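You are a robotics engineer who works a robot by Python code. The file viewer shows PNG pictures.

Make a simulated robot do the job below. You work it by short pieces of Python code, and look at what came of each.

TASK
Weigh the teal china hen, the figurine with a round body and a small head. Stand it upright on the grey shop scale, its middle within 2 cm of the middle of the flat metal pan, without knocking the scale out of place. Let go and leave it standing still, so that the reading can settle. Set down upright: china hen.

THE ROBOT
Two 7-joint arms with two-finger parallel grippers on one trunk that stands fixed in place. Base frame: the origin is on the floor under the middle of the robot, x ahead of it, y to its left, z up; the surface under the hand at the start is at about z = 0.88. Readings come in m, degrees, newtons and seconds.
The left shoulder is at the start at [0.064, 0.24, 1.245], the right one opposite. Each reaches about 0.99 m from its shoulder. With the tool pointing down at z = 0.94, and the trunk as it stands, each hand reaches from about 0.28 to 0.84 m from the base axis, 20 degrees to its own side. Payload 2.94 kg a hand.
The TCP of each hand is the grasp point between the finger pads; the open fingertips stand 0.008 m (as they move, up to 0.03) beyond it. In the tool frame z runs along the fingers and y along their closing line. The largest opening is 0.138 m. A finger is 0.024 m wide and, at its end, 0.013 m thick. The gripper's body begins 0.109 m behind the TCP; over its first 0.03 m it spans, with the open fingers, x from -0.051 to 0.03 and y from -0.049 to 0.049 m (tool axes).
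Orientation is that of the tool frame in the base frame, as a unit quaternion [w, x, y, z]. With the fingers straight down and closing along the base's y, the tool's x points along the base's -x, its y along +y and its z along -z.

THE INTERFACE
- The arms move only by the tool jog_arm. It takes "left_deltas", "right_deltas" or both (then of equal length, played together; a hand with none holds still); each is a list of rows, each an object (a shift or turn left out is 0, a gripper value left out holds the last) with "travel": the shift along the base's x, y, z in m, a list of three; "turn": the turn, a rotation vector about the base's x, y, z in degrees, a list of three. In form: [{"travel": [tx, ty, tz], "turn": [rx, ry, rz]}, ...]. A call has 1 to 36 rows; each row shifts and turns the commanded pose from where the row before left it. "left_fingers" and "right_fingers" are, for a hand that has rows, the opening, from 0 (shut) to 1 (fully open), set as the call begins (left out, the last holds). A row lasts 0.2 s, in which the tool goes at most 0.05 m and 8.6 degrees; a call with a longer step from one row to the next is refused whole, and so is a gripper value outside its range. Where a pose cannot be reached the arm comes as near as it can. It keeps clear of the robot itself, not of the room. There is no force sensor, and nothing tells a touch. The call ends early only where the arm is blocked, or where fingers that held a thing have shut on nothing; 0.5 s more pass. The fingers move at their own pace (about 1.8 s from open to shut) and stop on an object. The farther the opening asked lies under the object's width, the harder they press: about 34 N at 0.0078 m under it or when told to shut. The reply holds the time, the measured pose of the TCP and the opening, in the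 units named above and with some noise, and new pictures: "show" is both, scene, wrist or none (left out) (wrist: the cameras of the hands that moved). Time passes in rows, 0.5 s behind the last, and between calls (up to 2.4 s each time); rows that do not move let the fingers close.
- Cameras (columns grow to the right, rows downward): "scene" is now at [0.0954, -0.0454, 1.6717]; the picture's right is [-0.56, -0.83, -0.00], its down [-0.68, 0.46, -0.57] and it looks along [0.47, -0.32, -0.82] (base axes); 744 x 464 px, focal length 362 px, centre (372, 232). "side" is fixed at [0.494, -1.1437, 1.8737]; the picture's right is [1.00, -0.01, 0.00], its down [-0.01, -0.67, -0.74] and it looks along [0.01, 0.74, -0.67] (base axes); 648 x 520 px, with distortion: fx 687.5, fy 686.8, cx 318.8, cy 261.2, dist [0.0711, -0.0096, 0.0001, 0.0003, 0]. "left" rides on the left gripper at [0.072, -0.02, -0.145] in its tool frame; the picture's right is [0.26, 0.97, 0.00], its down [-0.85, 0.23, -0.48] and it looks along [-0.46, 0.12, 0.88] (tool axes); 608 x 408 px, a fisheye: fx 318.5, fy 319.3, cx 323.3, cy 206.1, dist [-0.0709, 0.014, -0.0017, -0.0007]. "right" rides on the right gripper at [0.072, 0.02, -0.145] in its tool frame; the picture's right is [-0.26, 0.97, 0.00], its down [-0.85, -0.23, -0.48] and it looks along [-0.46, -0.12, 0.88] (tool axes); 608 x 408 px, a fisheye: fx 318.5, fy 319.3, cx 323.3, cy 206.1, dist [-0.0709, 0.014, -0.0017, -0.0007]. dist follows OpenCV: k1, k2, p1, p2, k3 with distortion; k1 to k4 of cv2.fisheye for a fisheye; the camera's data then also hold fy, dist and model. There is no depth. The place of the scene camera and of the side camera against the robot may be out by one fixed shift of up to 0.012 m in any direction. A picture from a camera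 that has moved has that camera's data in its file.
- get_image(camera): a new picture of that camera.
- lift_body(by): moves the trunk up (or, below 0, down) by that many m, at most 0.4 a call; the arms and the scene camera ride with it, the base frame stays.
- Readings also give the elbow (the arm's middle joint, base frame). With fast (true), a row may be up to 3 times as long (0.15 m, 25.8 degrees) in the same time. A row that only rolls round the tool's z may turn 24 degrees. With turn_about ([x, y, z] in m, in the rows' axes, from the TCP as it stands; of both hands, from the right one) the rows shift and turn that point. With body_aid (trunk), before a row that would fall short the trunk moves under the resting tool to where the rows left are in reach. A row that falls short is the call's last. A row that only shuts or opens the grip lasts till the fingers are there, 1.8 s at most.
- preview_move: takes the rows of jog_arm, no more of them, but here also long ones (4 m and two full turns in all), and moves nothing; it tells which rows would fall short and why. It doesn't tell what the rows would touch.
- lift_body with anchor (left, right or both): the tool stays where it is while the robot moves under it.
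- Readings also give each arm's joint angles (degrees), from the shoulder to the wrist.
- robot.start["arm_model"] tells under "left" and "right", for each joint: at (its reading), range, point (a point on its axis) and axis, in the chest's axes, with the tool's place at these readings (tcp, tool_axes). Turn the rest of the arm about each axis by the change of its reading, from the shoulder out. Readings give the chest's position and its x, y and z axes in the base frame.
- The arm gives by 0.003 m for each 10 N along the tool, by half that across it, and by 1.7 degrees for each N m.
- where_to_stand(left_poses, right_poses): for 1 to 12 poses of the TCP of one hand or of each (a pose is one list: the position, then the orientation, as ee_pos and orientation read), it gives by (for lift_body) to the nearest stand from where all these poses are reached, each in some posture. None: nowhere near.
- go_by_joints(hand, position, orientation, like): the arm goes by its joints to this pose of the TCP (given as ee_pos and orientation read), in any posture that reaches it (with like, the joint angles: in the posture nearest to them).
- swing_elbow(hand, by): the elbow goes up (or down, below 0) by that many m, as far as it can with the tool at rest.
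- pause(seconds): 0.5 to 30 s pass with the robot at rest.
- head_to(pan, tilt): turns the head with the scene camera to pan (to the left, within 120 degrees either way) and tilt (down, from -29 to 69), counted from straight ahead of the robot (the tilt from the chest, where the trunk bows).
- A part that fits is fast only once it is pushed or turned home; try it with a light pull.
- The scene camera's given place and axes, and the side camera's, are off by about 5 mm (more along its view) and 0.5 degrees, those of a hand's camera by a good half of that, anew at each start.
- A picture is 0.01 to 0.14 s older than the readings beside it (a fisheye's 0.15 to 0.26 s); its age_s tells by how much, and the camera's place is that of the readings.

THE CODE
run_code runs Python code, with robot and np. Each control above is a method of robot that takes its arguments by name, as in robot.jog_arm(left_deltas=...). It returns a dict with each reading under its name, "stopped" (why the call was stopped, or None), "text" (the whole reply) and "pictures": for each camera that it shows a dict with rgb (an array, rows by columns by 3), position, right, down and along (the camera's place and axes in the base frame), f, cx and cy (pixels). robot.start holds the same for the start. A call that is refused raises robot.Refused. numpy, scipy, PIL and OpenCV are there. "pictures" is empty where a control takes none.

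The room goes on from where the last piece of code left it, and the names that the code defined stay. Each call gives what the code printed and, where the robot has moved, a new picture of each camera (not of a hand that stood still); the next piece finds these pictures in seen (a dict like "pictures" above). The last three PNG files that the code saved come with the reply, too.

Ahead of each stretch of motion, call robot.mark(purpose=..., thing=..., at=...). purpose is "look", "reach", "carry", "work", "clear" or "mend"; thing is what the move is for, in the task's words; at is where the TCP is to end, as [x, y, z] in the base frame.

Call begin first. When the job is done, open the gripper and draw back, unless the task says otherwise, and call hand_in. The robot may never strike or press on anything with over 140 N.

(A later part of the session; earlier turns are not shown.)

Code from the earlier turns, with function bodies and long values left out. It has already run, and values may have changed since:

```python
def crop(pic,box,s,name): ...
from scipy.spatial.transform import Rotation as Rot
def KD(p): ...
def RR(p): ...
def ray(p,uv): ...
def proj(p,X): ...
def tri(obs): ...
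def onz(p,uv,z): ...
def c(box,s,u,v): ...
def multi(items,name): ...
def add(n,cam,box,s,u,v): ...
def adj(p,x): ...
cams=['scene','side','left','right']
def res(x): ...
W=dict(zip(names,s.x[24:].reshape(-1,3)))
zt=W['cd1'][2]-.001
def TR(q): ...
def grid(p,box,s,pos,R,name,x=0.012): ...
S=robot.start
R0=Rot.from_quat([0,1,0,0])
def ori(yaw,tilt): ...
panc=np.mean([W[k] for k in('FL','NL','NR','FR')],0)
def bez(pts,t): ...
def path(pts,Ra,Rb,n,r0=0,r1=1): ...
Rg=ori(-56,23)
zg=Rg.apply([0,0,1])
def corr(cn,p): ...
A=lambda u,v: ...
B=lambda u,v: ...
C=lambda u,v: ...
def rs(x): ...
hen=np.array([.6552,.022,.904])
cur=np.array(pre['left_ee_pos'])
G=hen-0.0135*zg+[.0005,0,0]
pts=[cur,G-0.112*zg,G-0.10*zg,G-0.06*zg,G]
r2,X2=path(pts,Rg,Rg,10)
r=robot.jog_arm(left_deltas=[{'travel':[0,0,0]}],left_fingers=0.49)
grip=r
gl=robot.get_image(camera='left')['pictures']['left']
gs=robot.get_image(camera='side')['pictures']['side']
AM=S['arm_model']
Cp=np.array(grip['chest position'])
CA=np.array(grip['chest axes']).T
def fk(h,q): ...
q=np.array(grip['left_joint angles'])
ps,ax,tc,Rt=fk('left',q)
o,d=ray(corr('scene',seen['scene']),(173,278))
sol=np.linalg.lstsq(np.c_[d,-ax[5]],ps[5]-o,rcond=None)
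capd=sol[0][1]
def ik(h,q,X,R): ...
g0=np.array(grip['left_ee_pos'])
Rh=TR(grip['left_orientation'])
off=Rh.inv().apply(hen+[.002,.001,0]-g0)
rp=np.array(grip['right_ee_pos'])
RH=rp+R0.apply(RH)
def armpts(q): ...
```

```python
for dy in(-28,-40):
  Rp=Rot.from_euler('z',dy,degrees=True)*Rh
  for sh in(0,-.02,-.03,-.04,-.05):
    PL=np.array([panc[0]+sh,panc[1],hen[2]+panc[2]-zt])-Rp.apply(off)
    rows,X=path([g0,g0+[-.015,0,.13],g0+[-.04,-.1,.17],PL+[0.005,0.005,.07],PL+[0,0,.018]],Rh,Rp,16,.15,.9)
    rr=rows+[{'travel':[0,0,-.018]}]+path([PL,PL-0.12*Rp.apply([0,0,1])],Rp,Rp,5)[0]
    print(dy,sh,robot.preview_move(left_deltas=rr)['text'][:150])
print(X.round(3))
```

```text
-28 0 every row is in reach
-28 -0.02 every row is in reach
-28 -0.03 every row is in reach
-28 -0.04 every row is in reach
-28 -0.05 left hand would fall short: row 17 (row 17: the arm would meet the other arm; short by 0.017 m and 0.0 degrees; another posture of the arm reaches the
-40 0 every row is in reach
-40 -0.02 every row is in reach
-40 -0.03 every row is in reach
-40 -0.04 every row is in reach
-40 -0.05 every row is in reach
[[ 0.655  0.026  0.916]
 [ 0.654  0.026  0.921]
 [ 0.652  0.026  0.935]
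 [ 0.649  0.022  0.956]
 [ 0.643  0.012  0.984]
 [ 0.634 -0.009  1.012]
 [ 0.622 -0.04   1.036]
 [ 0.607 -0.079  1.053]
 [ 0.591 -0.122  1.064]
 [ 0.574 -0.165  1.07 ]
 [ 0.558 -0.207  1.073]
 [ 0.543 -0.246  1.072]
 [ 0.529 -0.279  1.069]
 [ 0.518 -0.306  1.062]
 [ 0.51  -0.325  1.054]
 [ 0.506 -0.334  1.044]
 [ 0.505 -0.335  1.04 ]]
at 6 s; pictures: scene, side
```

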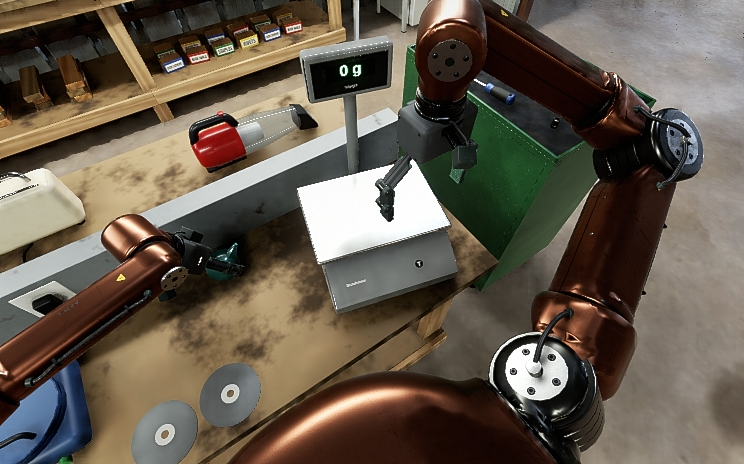

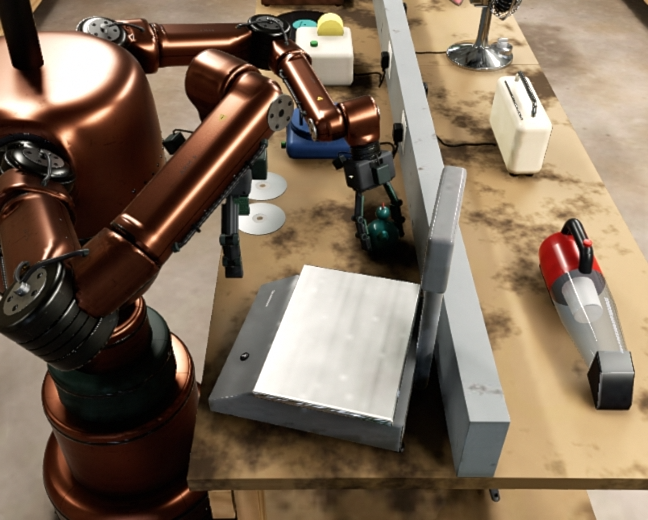

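```python
Rp=Rot.from_euler('z',-32,degrees=True)*Rh
PL=np.array([panc[0],panc[1],hen[2]+panc[2]-zt])-Rp.apply(off)
rows,X=path([g0,g0+[-.02,0,.13],g0+[-.05,-.1,.17],PL+[0.005,0.005,.07],PL+[0,0,.018]],Rh,Rp,18,.15,.9)
robot.mark(purpose='carry',thing='teal china hen',at=PL.tolist())
r=robot.jog_arm(left_deltas=rows);print(r['text'],PL);hov=r
V={k:robot.get_image(camera=k)['pictures'][k] for k in cams}
crop(V['left'],(190,90,490,310),4,'a.png');crop(V['side'],(230,200,470,440),5,'b.png');crop(V['right'],(200,60,490,320),4,'c.png')
```

```text
time_s: 11.3
left_ee_pos: [0.5529, -0.3341, 1.0389]
left_orientation: [0.142, 0.682, 0.704, -0.139]
left_width: 0.0789
left_joint angles: [99.3, 1.6, -66.8, 65.5, 90.5, -72.0, -5.2]
left_elbow: [0.4111, 0.0978, 1.2498]
right_ee_pos: [0.389, -0.331, 1.1955]
right_orientation: [0.0, 0.0, 1.0, 0.002]
right_width: 0.1381
right_joint angles: [67.1, 87.3, -28.5, 112.4, -69.5, 115.0, -131.9]
right_elbow: [0.2079, -0.5836, 1.2967]
left joints allow a turn about the tool's z of: [160.0, -180.0]
trunk travel left (down, up): [-0.39, 0.344]
chest position: [0.0219, -0.0007, 1.2201]
chest axes: [[0.9981, 0.0, -0.0611], [0.0, 1.0, 0.0005], [0.0611, -0.0005, 0.9981]]
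head pan, tilt: [-34.0, 55.5] [ 0.55485888 -0.33473448  1.02151575]
at 11 s; pictures: scene, left, side, a.png, b.png, c.png
```

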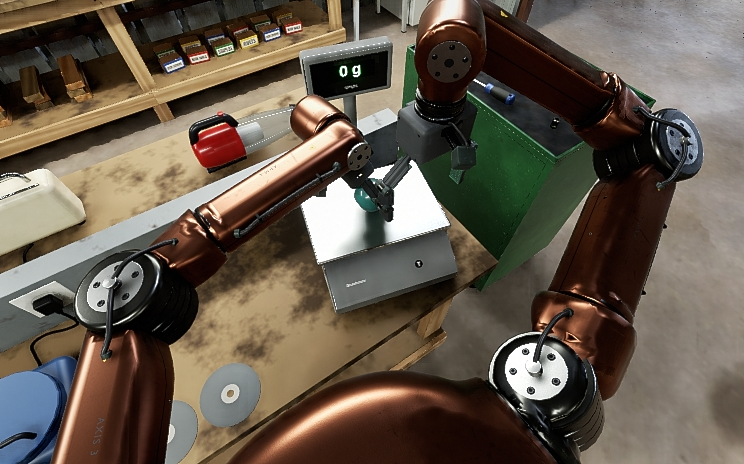

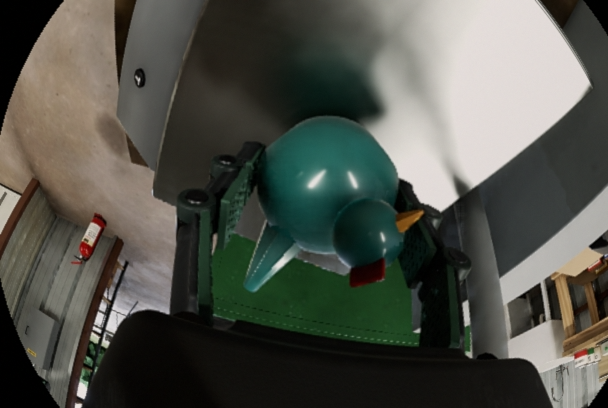

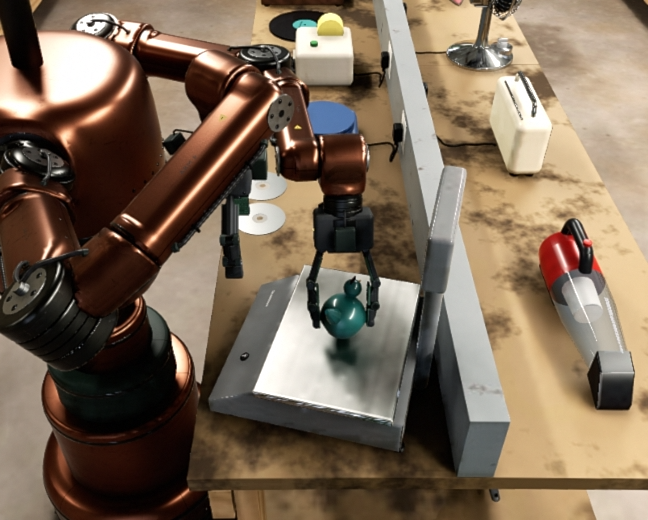

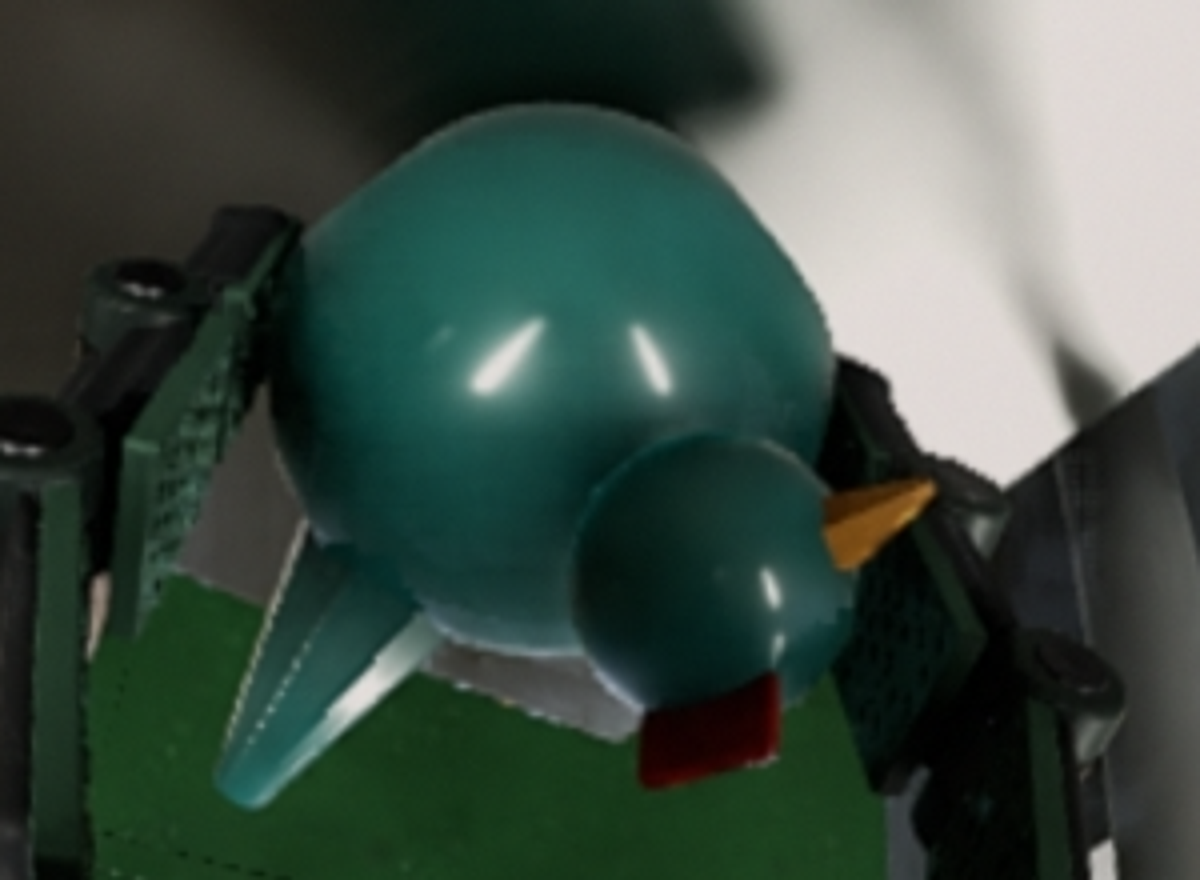

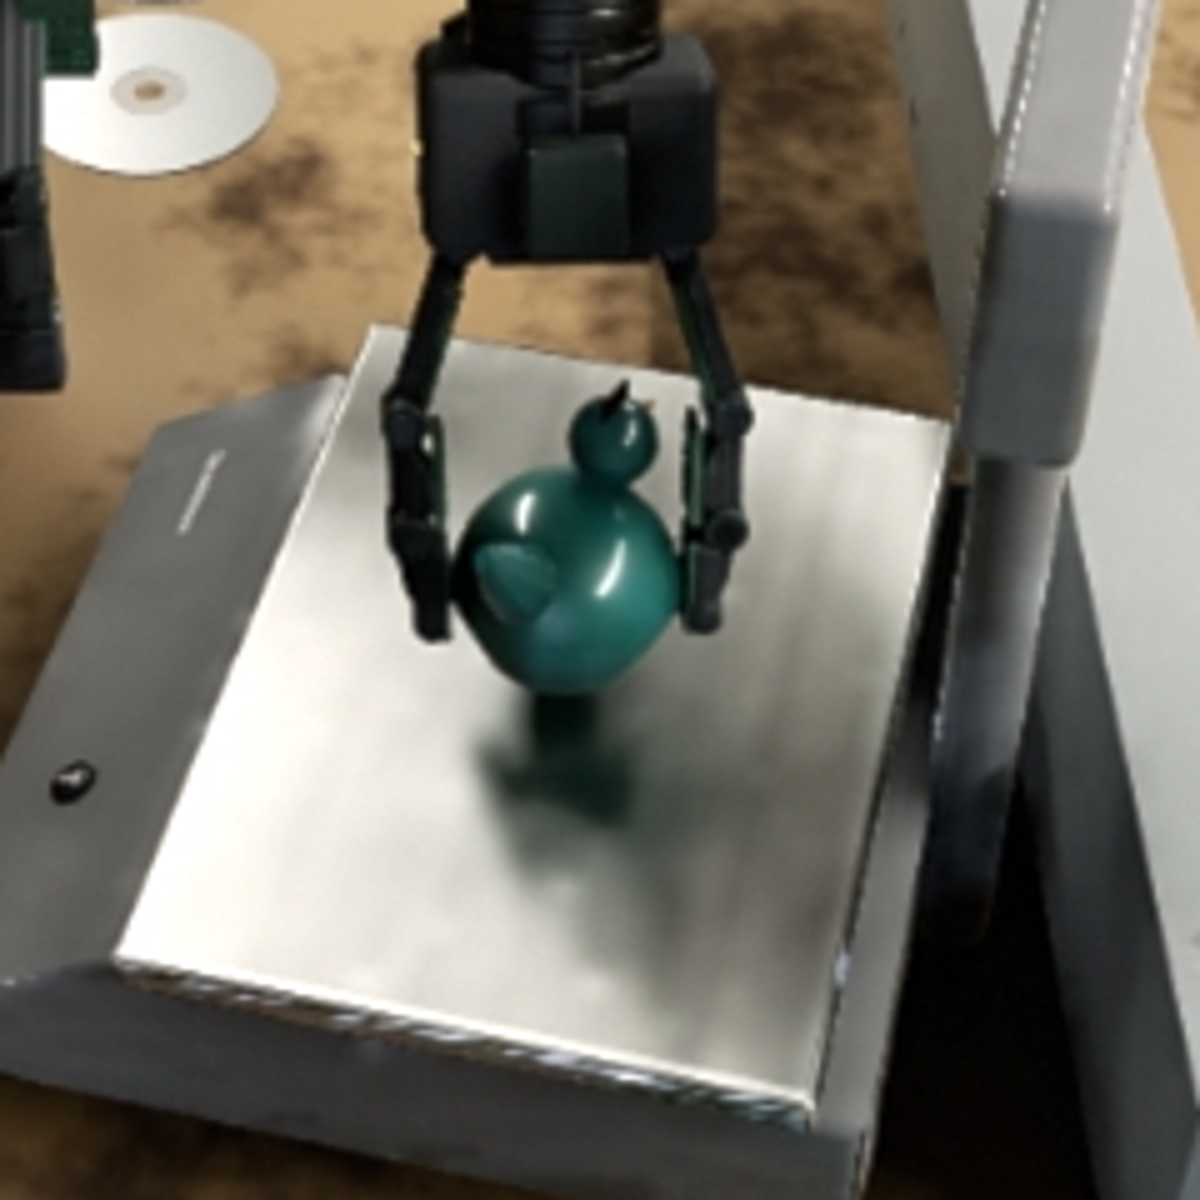

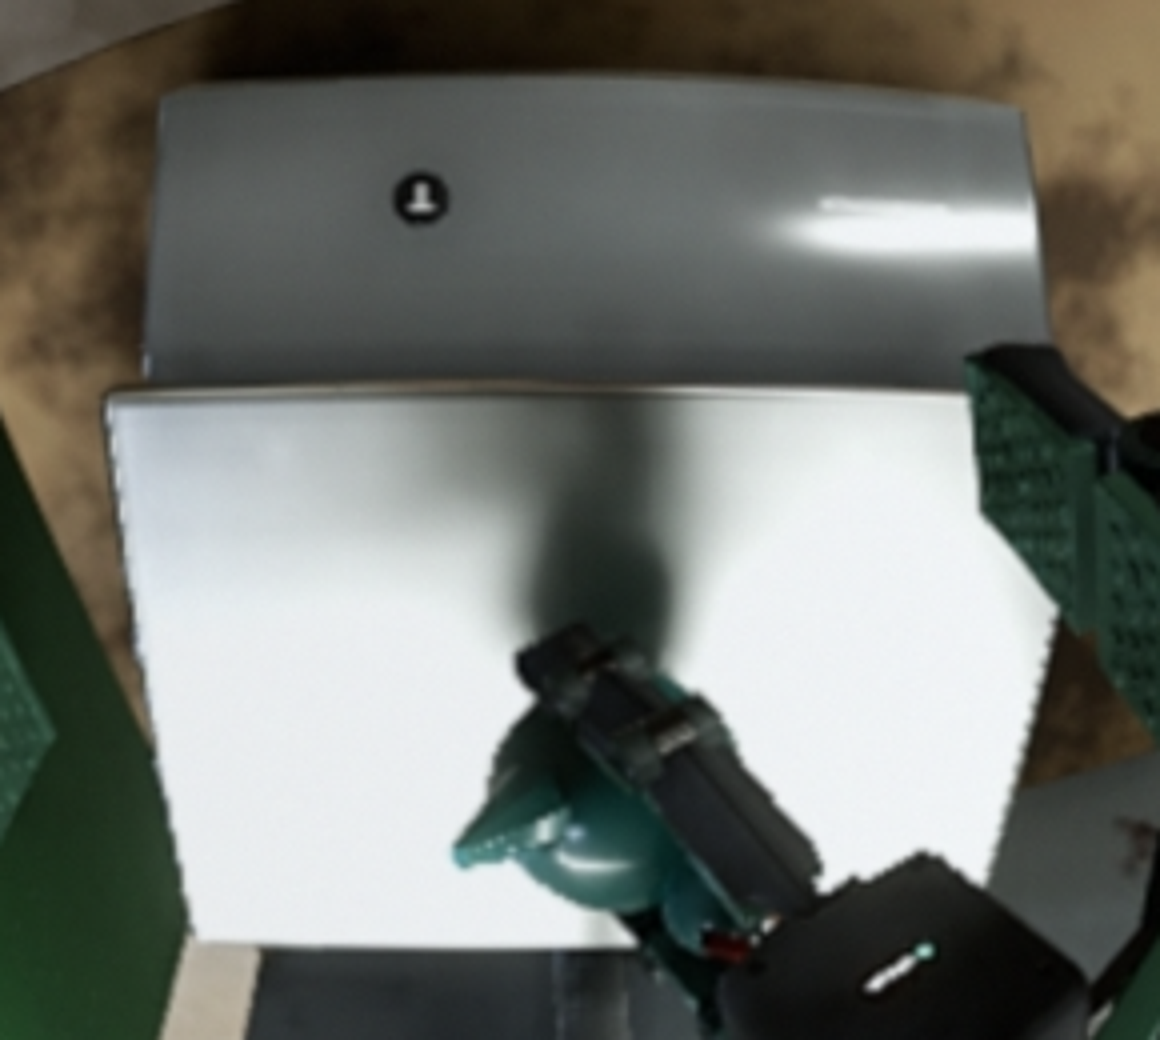

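```python
Q={k:corr(k,v) for k,v in V.items()}
A=lambda u,v:(Q['left'],c((190,90),4,u,v));B=lambda u,v:(Q['side'],c((230,200),5,u,v));C=lambda u,v:(Q['right'],c((200,60),4,u,v))
print('body',tri([A(550,378),B(566,580),C(612,787)]))
print('head',tri([A(714,578),B(613,441)]))
print('comb',tri([A(710,773),B(618,392),C(727,952)]))
print('T',tri([(Q['left'],(139.5,77.5)),B(73,781),C(420,198)]),W['T'])
print('NR',tri([(Q['left'],(153,197)),B(117,956),C(107,403)]),W['NR'])
print('FL',tri([(Q['left'],(591,86)),B(949,422),C(972,927)]),W['FL'])
print(panc,'expected body',np.array(hov['left_ee_pos'])+TR(hov['left_orientation']).apply(off))
print(np.degrees((TR(hov['left_orientation'])*Rp.inv()).as_rotvec()))
```

```text
body (array([ 0.5548, -0.3392,  1.0263]), [0.0019, 0.0017, 0.002])
head (array([ 0.5705, -0.3142,  1.0702]), [0.0013, 0.0013])
comb (array([ 0.5707, -0.3154,  1.0925]), [0.0017, 0.001, 0.0017])
T (array([ 0.3822, -0.3547,  0.9416]), [0.0013, 0.0013, 0.0015]) [ 0.38150751 -0.35539431  0.94448719]
NR (array([ 0.4074, -0.4618,  0.9831]), [0.0015, 0.0012, 0.0004]) [ 0.40668116 -0.46243644  0.98309059]
FL (array([ 0.7031, -0.2162,  0.9834]), [0.0005, 0.0002, 0.0005]) [ 0.70340554 -0.2159803   0.98311373]
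[ 0.55520909 -0.33908044  0.98308107] expected body [ 0.55331078 -0.33846286  1.0265078 ]
[-0.08225758 -0.23280227  0.13432259]
at 11 s; pictures: none, as the robot has not moved
```

```python
h0=np.array(hov['left_ee_pos']);end=h0+[.001,0,-.018]
robot.mark(purpose='carry',thing='teal china hen',at=end.tolist())
r=robot.jog_arm(left_deltas=path([h0,end],Rp,Rp,5)[0]);print(r['text']);dn=r
V={k:robot.get_image(camera=k)['pictures'][k] for k in cams}
crop(V['left'],(190,90,490,310),4,'a.png');crop(V['side'],(230,200,470,440),5,'b.png');crop(V['scene'],(280,20,430,230),4,'c.png')
```

```text
time_s: 12.7
left_ee_pos: [0.5569, -0.3349, 1.0222]
left_orientation: [0.144, 0.681, 0.704, -0.14]
left_width: 0.0789
left_joint angles: [98.0, 0.9, -67.6, 64.9, 89.6, -71.0, -5.8]
left_elbow: [0.4137, 0.094, 1.2367]
right_ee_pos: [0.3891, -0.3309, 1.1955]
right_orientation: [0.0, 0.0, 1.0, 0.002]
right_width: 0.1381
right_joint angles: [67.1, 87.3, -28.5, 112.4, -69.5, 115.0, -131.9]
right_elbow: [0.2079, -0.5836, 1.2967]
left joints allow a turn about the tool's z of: [160.0, -180.0]
trunk travel left (down, up): [-0.39, 0.344]
chest position: [0.022, -0.0006, 1.2201]
chest axes: [[0.9981, 0.0, -0.0612], [0.0, 1.0, 0.0004], [0.0612, -0.0004, 0.9981]]
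head pan, tilt: [-34.0, 55.5]
at 13 s; pictures: scene, left, side, a.png, b.png, c.png
```

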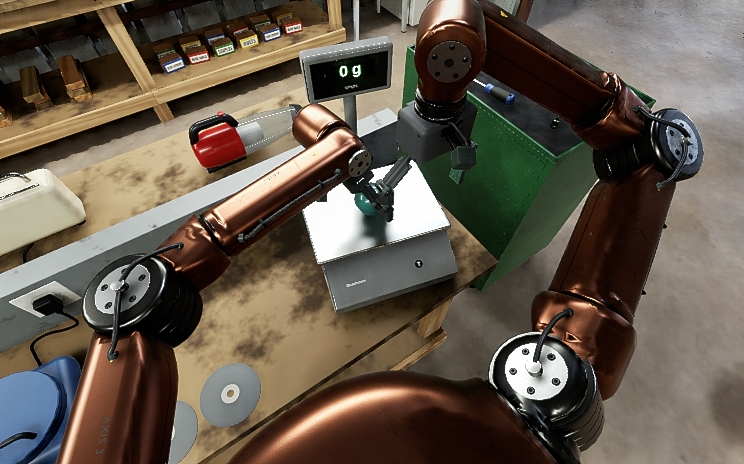

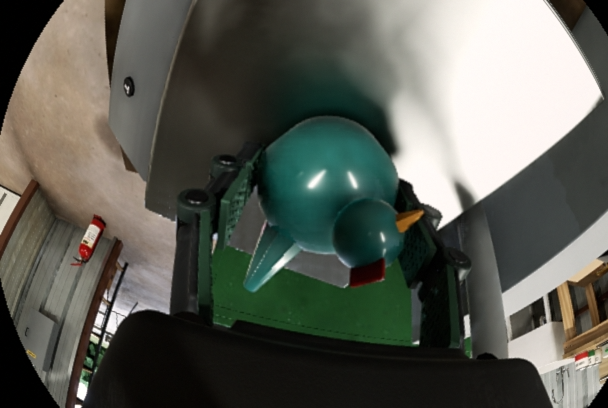

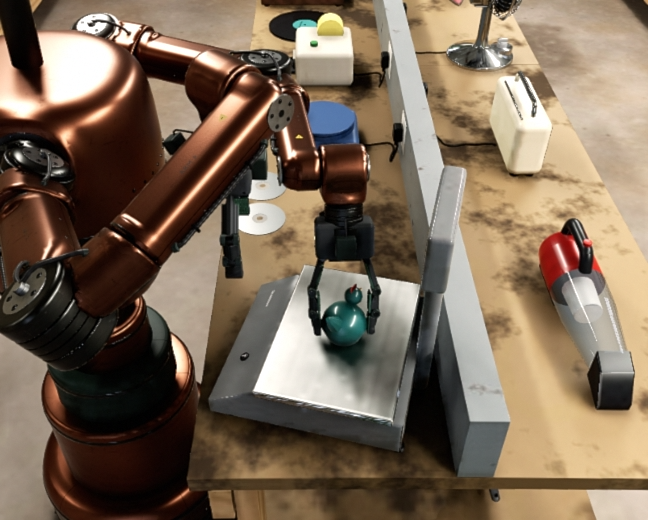

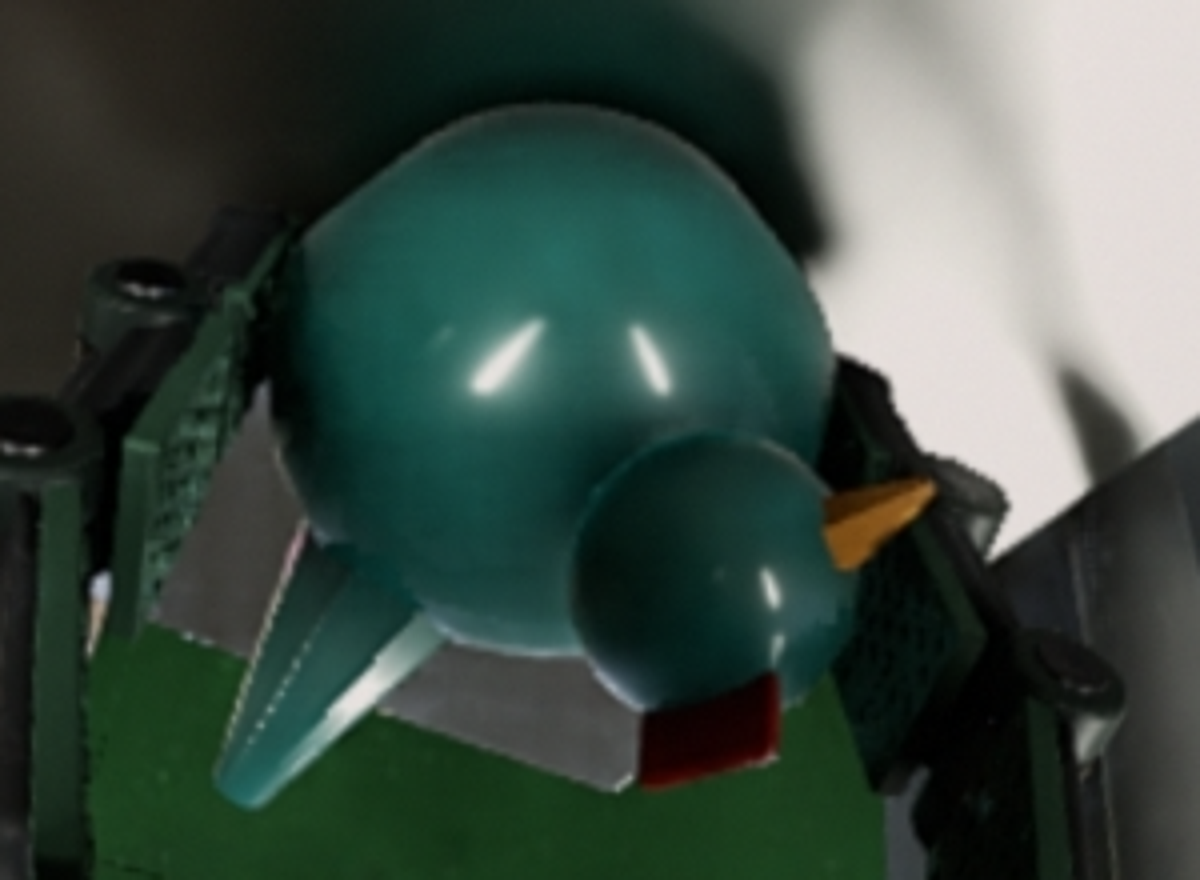

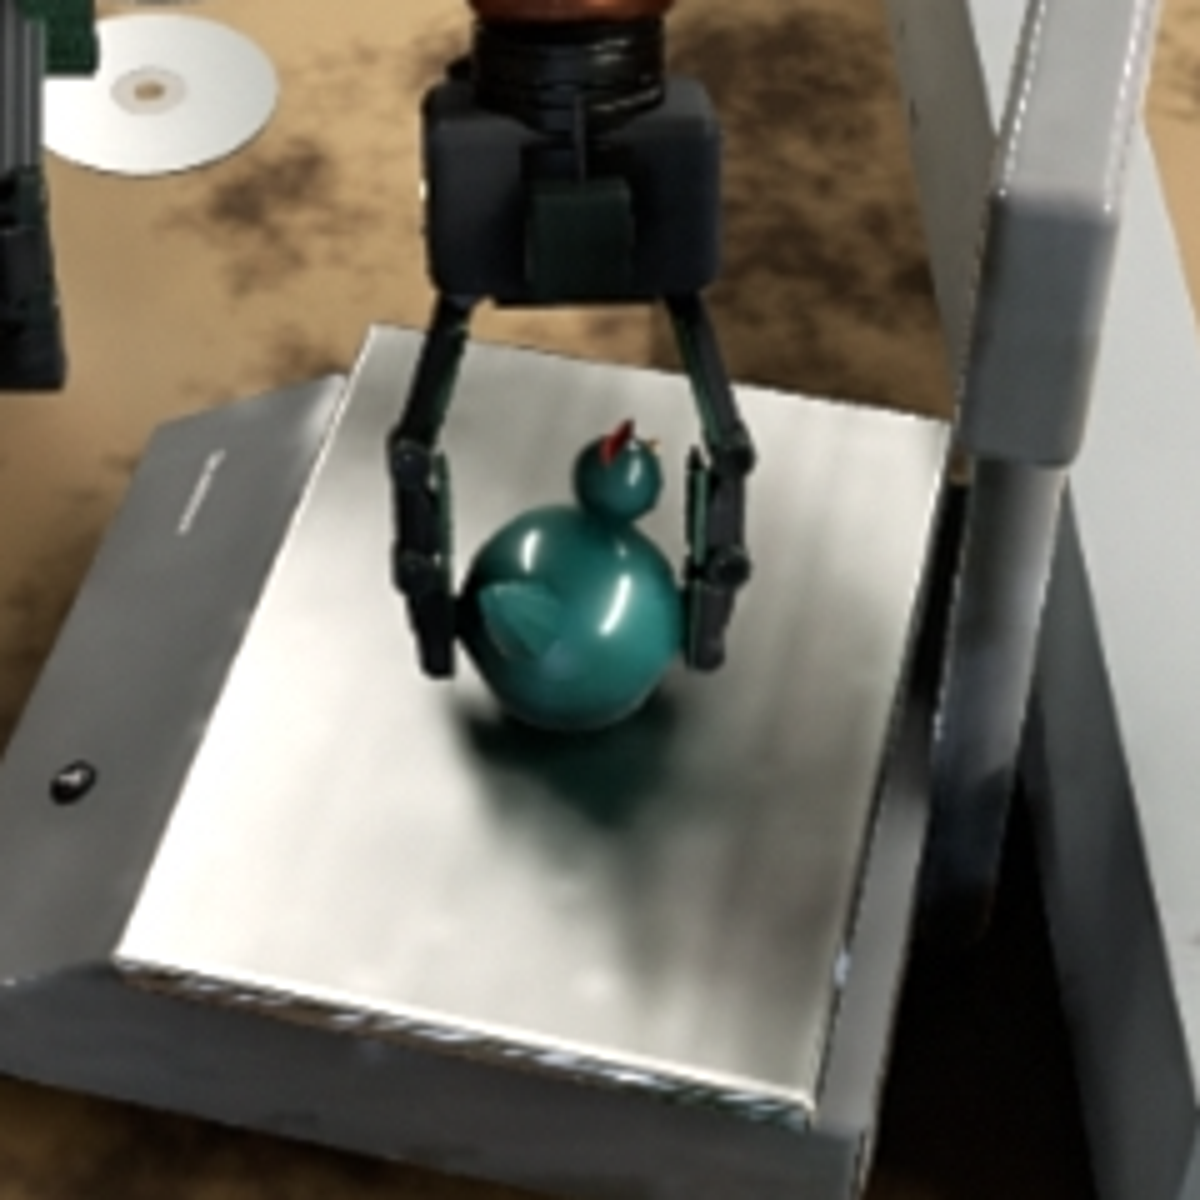

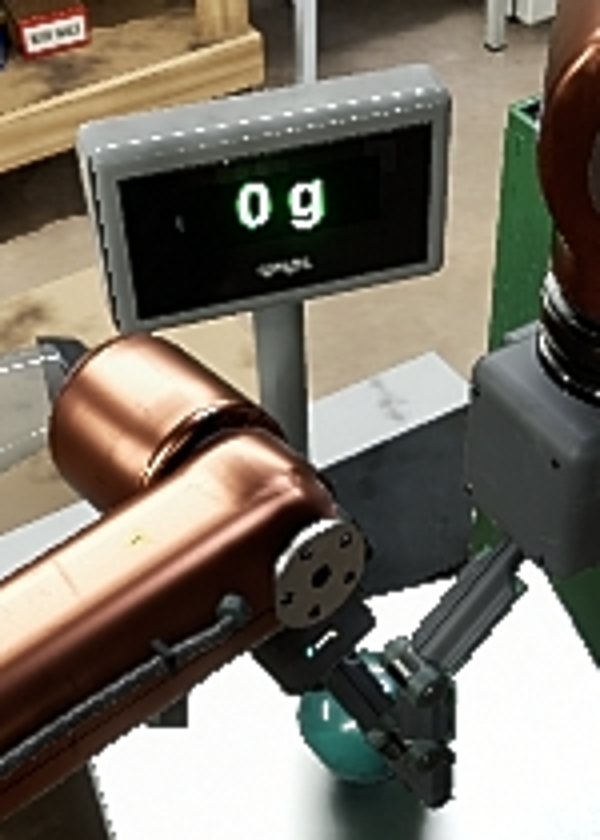

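```python
h0=np.array(dn['left_ee_pos']);end=h0+[0,0,-.002]
robot.mark(purpose='carry',thing='teal china hen',at=end.tolist())
r=robot.jog_arm(left_deltas=[{'travel':[0,0,-.001]}]*2);print(r['text']);dn=r
```

```text
time_s: 13.2
left_ee_pos: [0.5552, -0.3357, 1.0213]
left_orientation: [0.144, 0.681, 0.705, -0.139]
left_width: 0.0789
left_joint angles: [97.9, 0.9, -67.7, 65.0, 89.4, -70.9, -5.6]
left_elbow: [0.4093, 0.097, 1.2403]
right_ee_pos: [0.389, -0.331, 1.1955]
right_orientation: [0.0, 0.0, 1.0, 0.002]
right_width: 0.1381
right_joint angles: [67.1, 87.3, -28.5, 112.4, -69.5, 115.0, -131.9]
right_elbow: [0.2079, -0.5836, 1.2967]
left joints allow a turn about the tool's z of: [160.0, -180.0]
trunk travel left (down, up): [-0.39, 0.344]
chest position: [0.0219, -0.0008, 1.2201]
chest axes: [[0.9981, 0.0, -0.0611], [0.0, 1.0, 0.0005], [0.0611, -0.0005, 0.9981]]
head pan, tilt: [-34.0, 55.5]
at 13 s; pictures: scene, side
```

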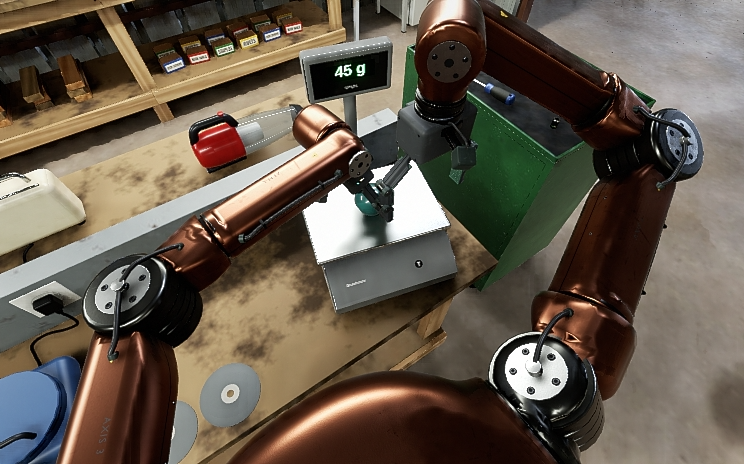

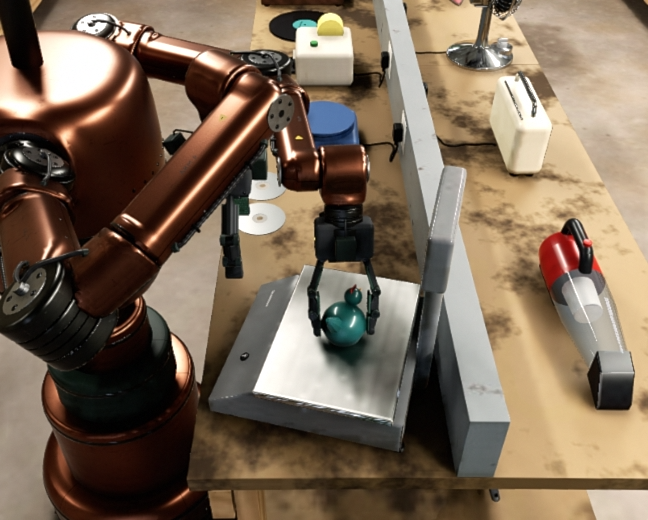

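```python
h0=np.array(dn['left_ee_pos']);zp=Rp.apply([0,0,1]);end=h0+[0,.14,.17]
rows=path([h0,h0-.12*zp,end],Rp,Rp,9)[0]
pv=robot.preview_move(left_deltas=rows)['text'];print(pv)
if 'every row' in pv:
    robot.mark(purpose='clear',thing='teal china hen',at=end.tolist())
    r=robot.jog_arm(left_deltas=[{'travel':[0,0,0]}],left_fingers=0.85);print(r['left_width'])
    if r['left_width']>.1:
        r=robot.jog_arm(left_deltas=rows);print(r['text'])
V={k:robot.get_image(camera=k)['pictures'][k] for k in cams}
crop(V['right'],(200,60,490,320),4,'a.png');crop(V['side'],(230,200,470,440),5,'b.png');crop(V['scene'],(280,20,480,320),4,'c.png')
```

```text
every row is in reach
0.1167
time_s: 16.6
left_ee_pos: [0.5547, -0.194, 1.1897]
left_orientation: [0.144, 0.681, 0.704, -0.139]
left_width: 0.1167
left_joint angles: [103.0, 24.2, -57.5, 85.9, 101.0, -83.7, -1.9]
left_elbow: [0.432, 0.228, 1.3215]
right_ee_pos: [0.389, -0.3308, 1.1955]
right_orientation: [0.0, 0.0, 1.0, 0.001]
right_width: 0.1381
right_joint angles: [67.3, 87.2, -28.4, 112.3, -69.4, 115.3, -131.8]
right_elbow: [0.2081, -0.5846, 1.294]
left joints allow a turn about the tool's z of: [170.0, -200.0]
trunk travel left (down, up): [-0.39, 0.344]
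chest position: [0.0226, 0.0004, 1.2196]
chest axes: [[0.9981, 0.0, -0.0621], [0.0, 1.0, 0.0004], [0.0621, -0.0004, 0.9981]]
head pan, tilt: [-34.0, 55.5]
at 17 s; pictures: scene, left, side, a.png, b.png, c.png
```

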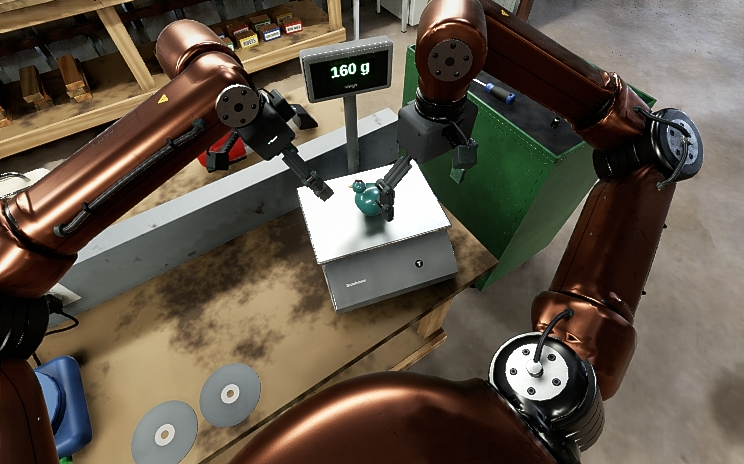

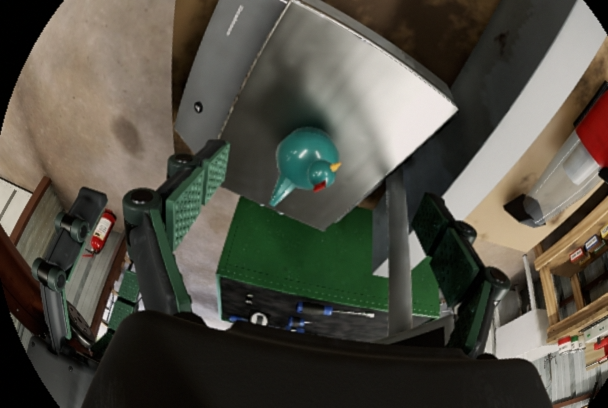

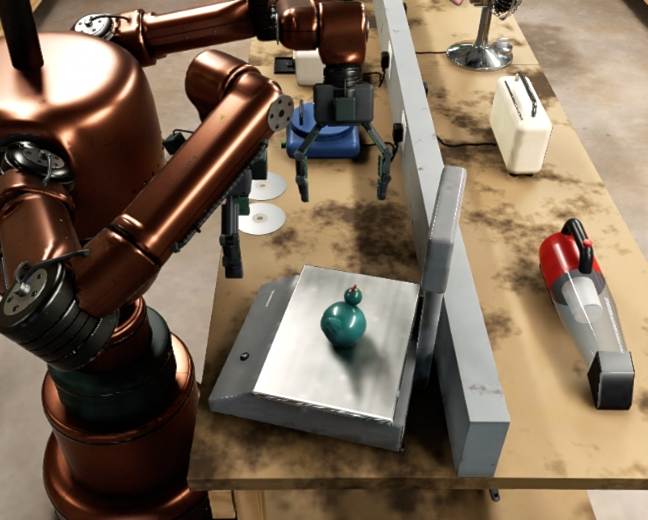

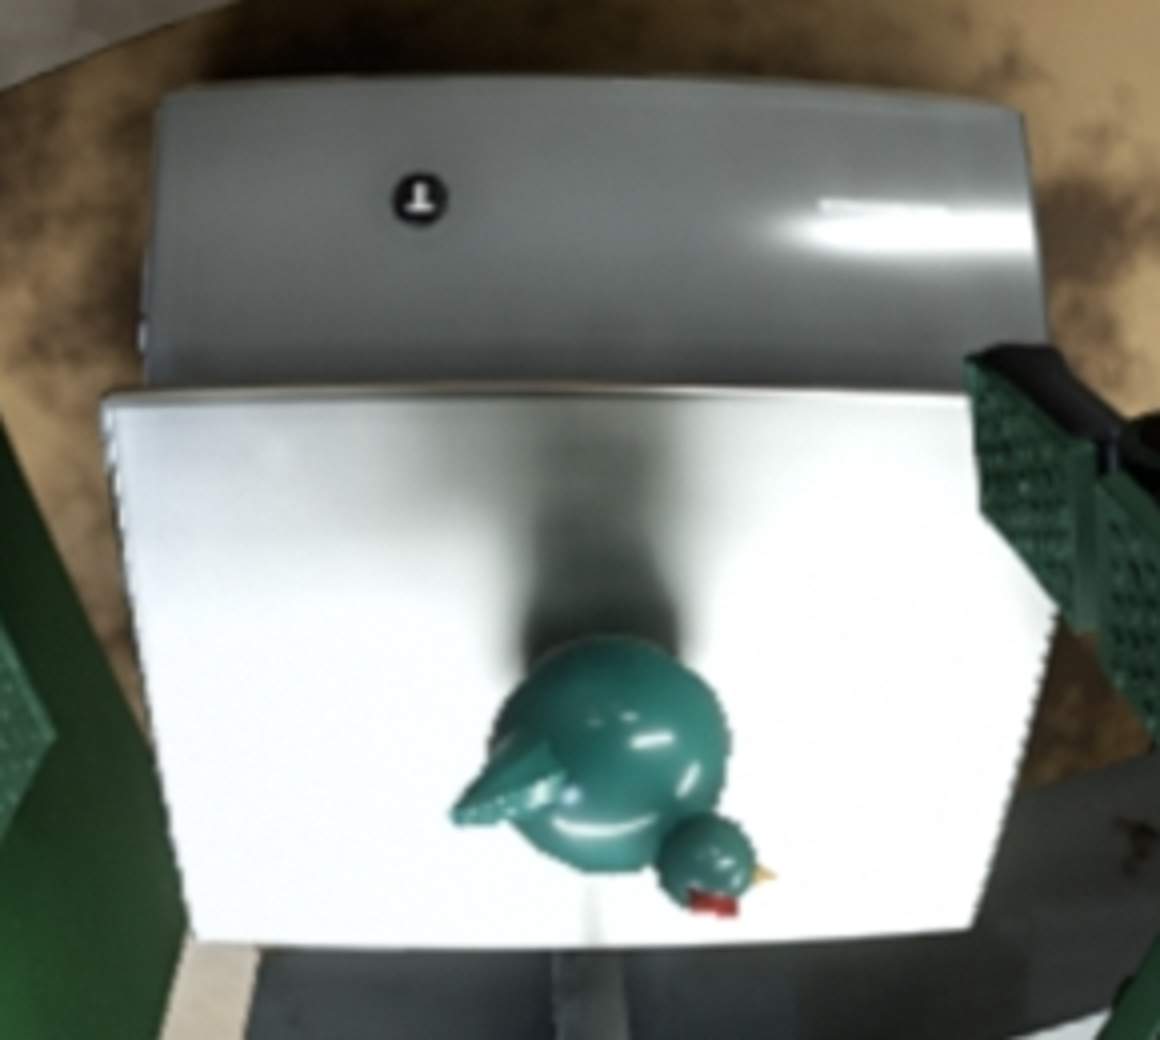

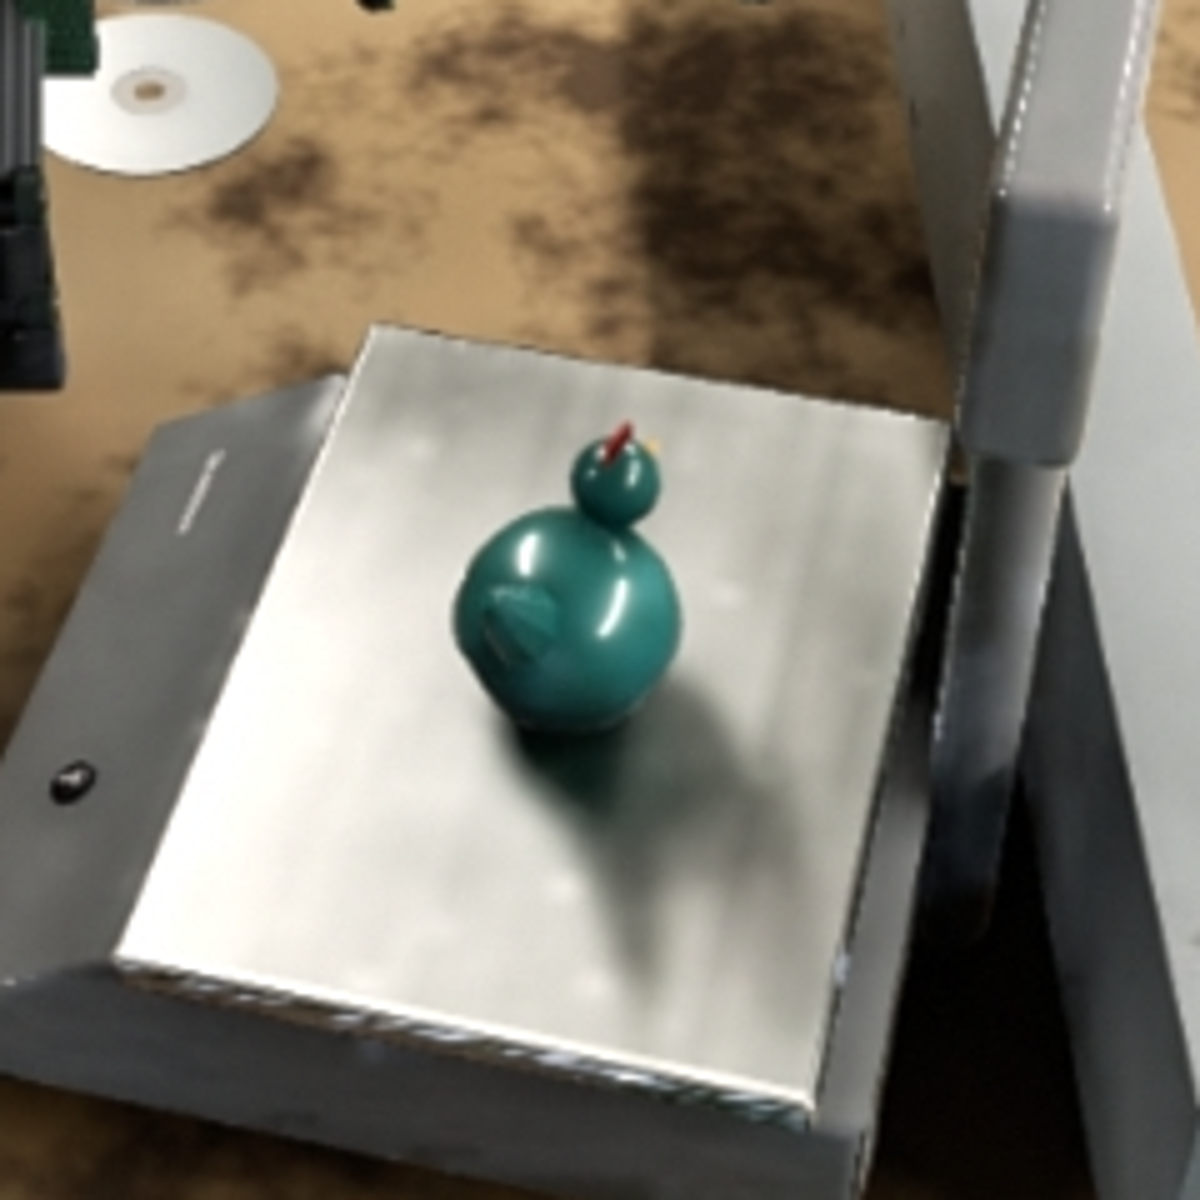

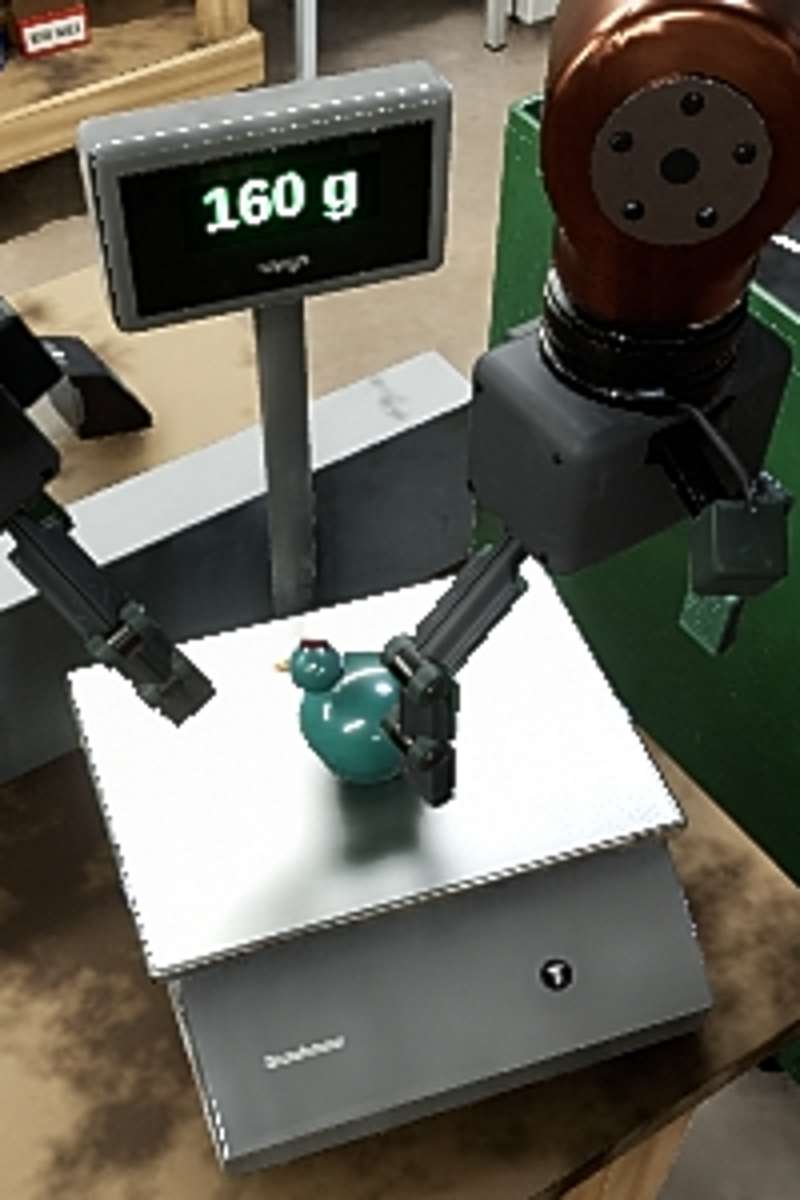

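```python
Q={k:corr(k,v) for k,v in V.items()}
b=tri([B(567,618),C(611,753),(Q['left'],(306,158))]);print(b,'offset',np.linalg.norm((b[0]-panc)[:2]))
print('head-body',tri([B(616,481),C(705,861),(Q['scene'],c((280,20),4,316,666))])[0]-b[0])
robot.pause(seconds=2)
crop(robot.get_image(camera='scene')['pictures']['scene'],(280,20,480,320),3,'c.png')
```

```text
(array([ 0.5541, -0.3385,  1.0076]), [0.0009, 0.0017, 0.0018]) offset 0.001251792059807981
head-body [0.0161 0.0214 0.0449]
at 19 s; pictures: scene, side, c.png
```

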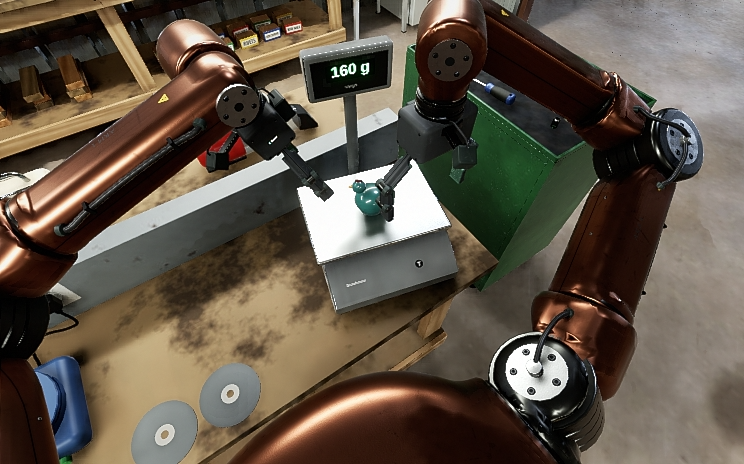

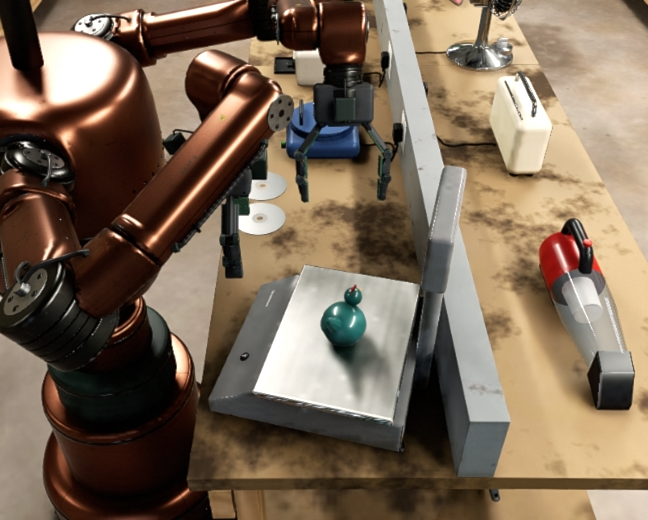

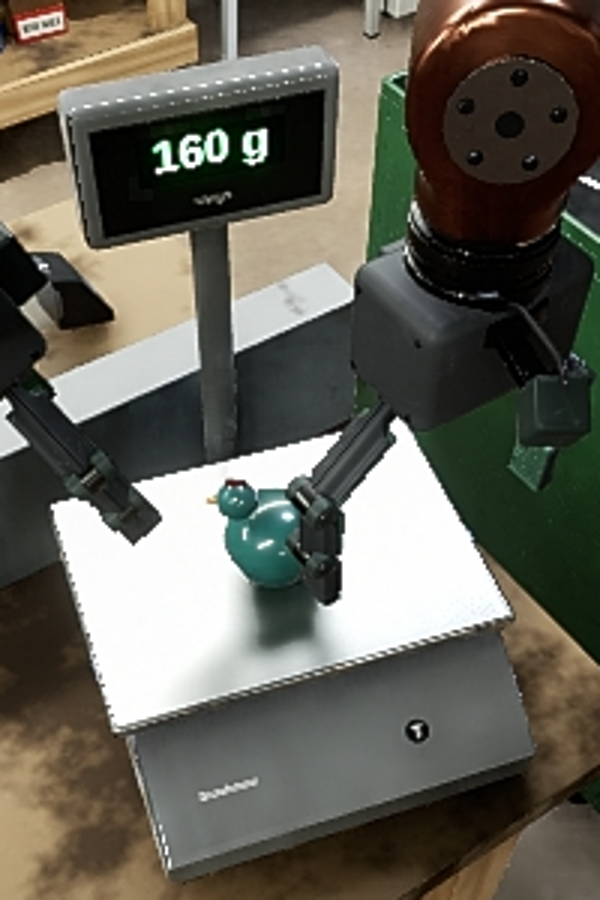

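Request:
hand_in()

```text
Handed in.
```

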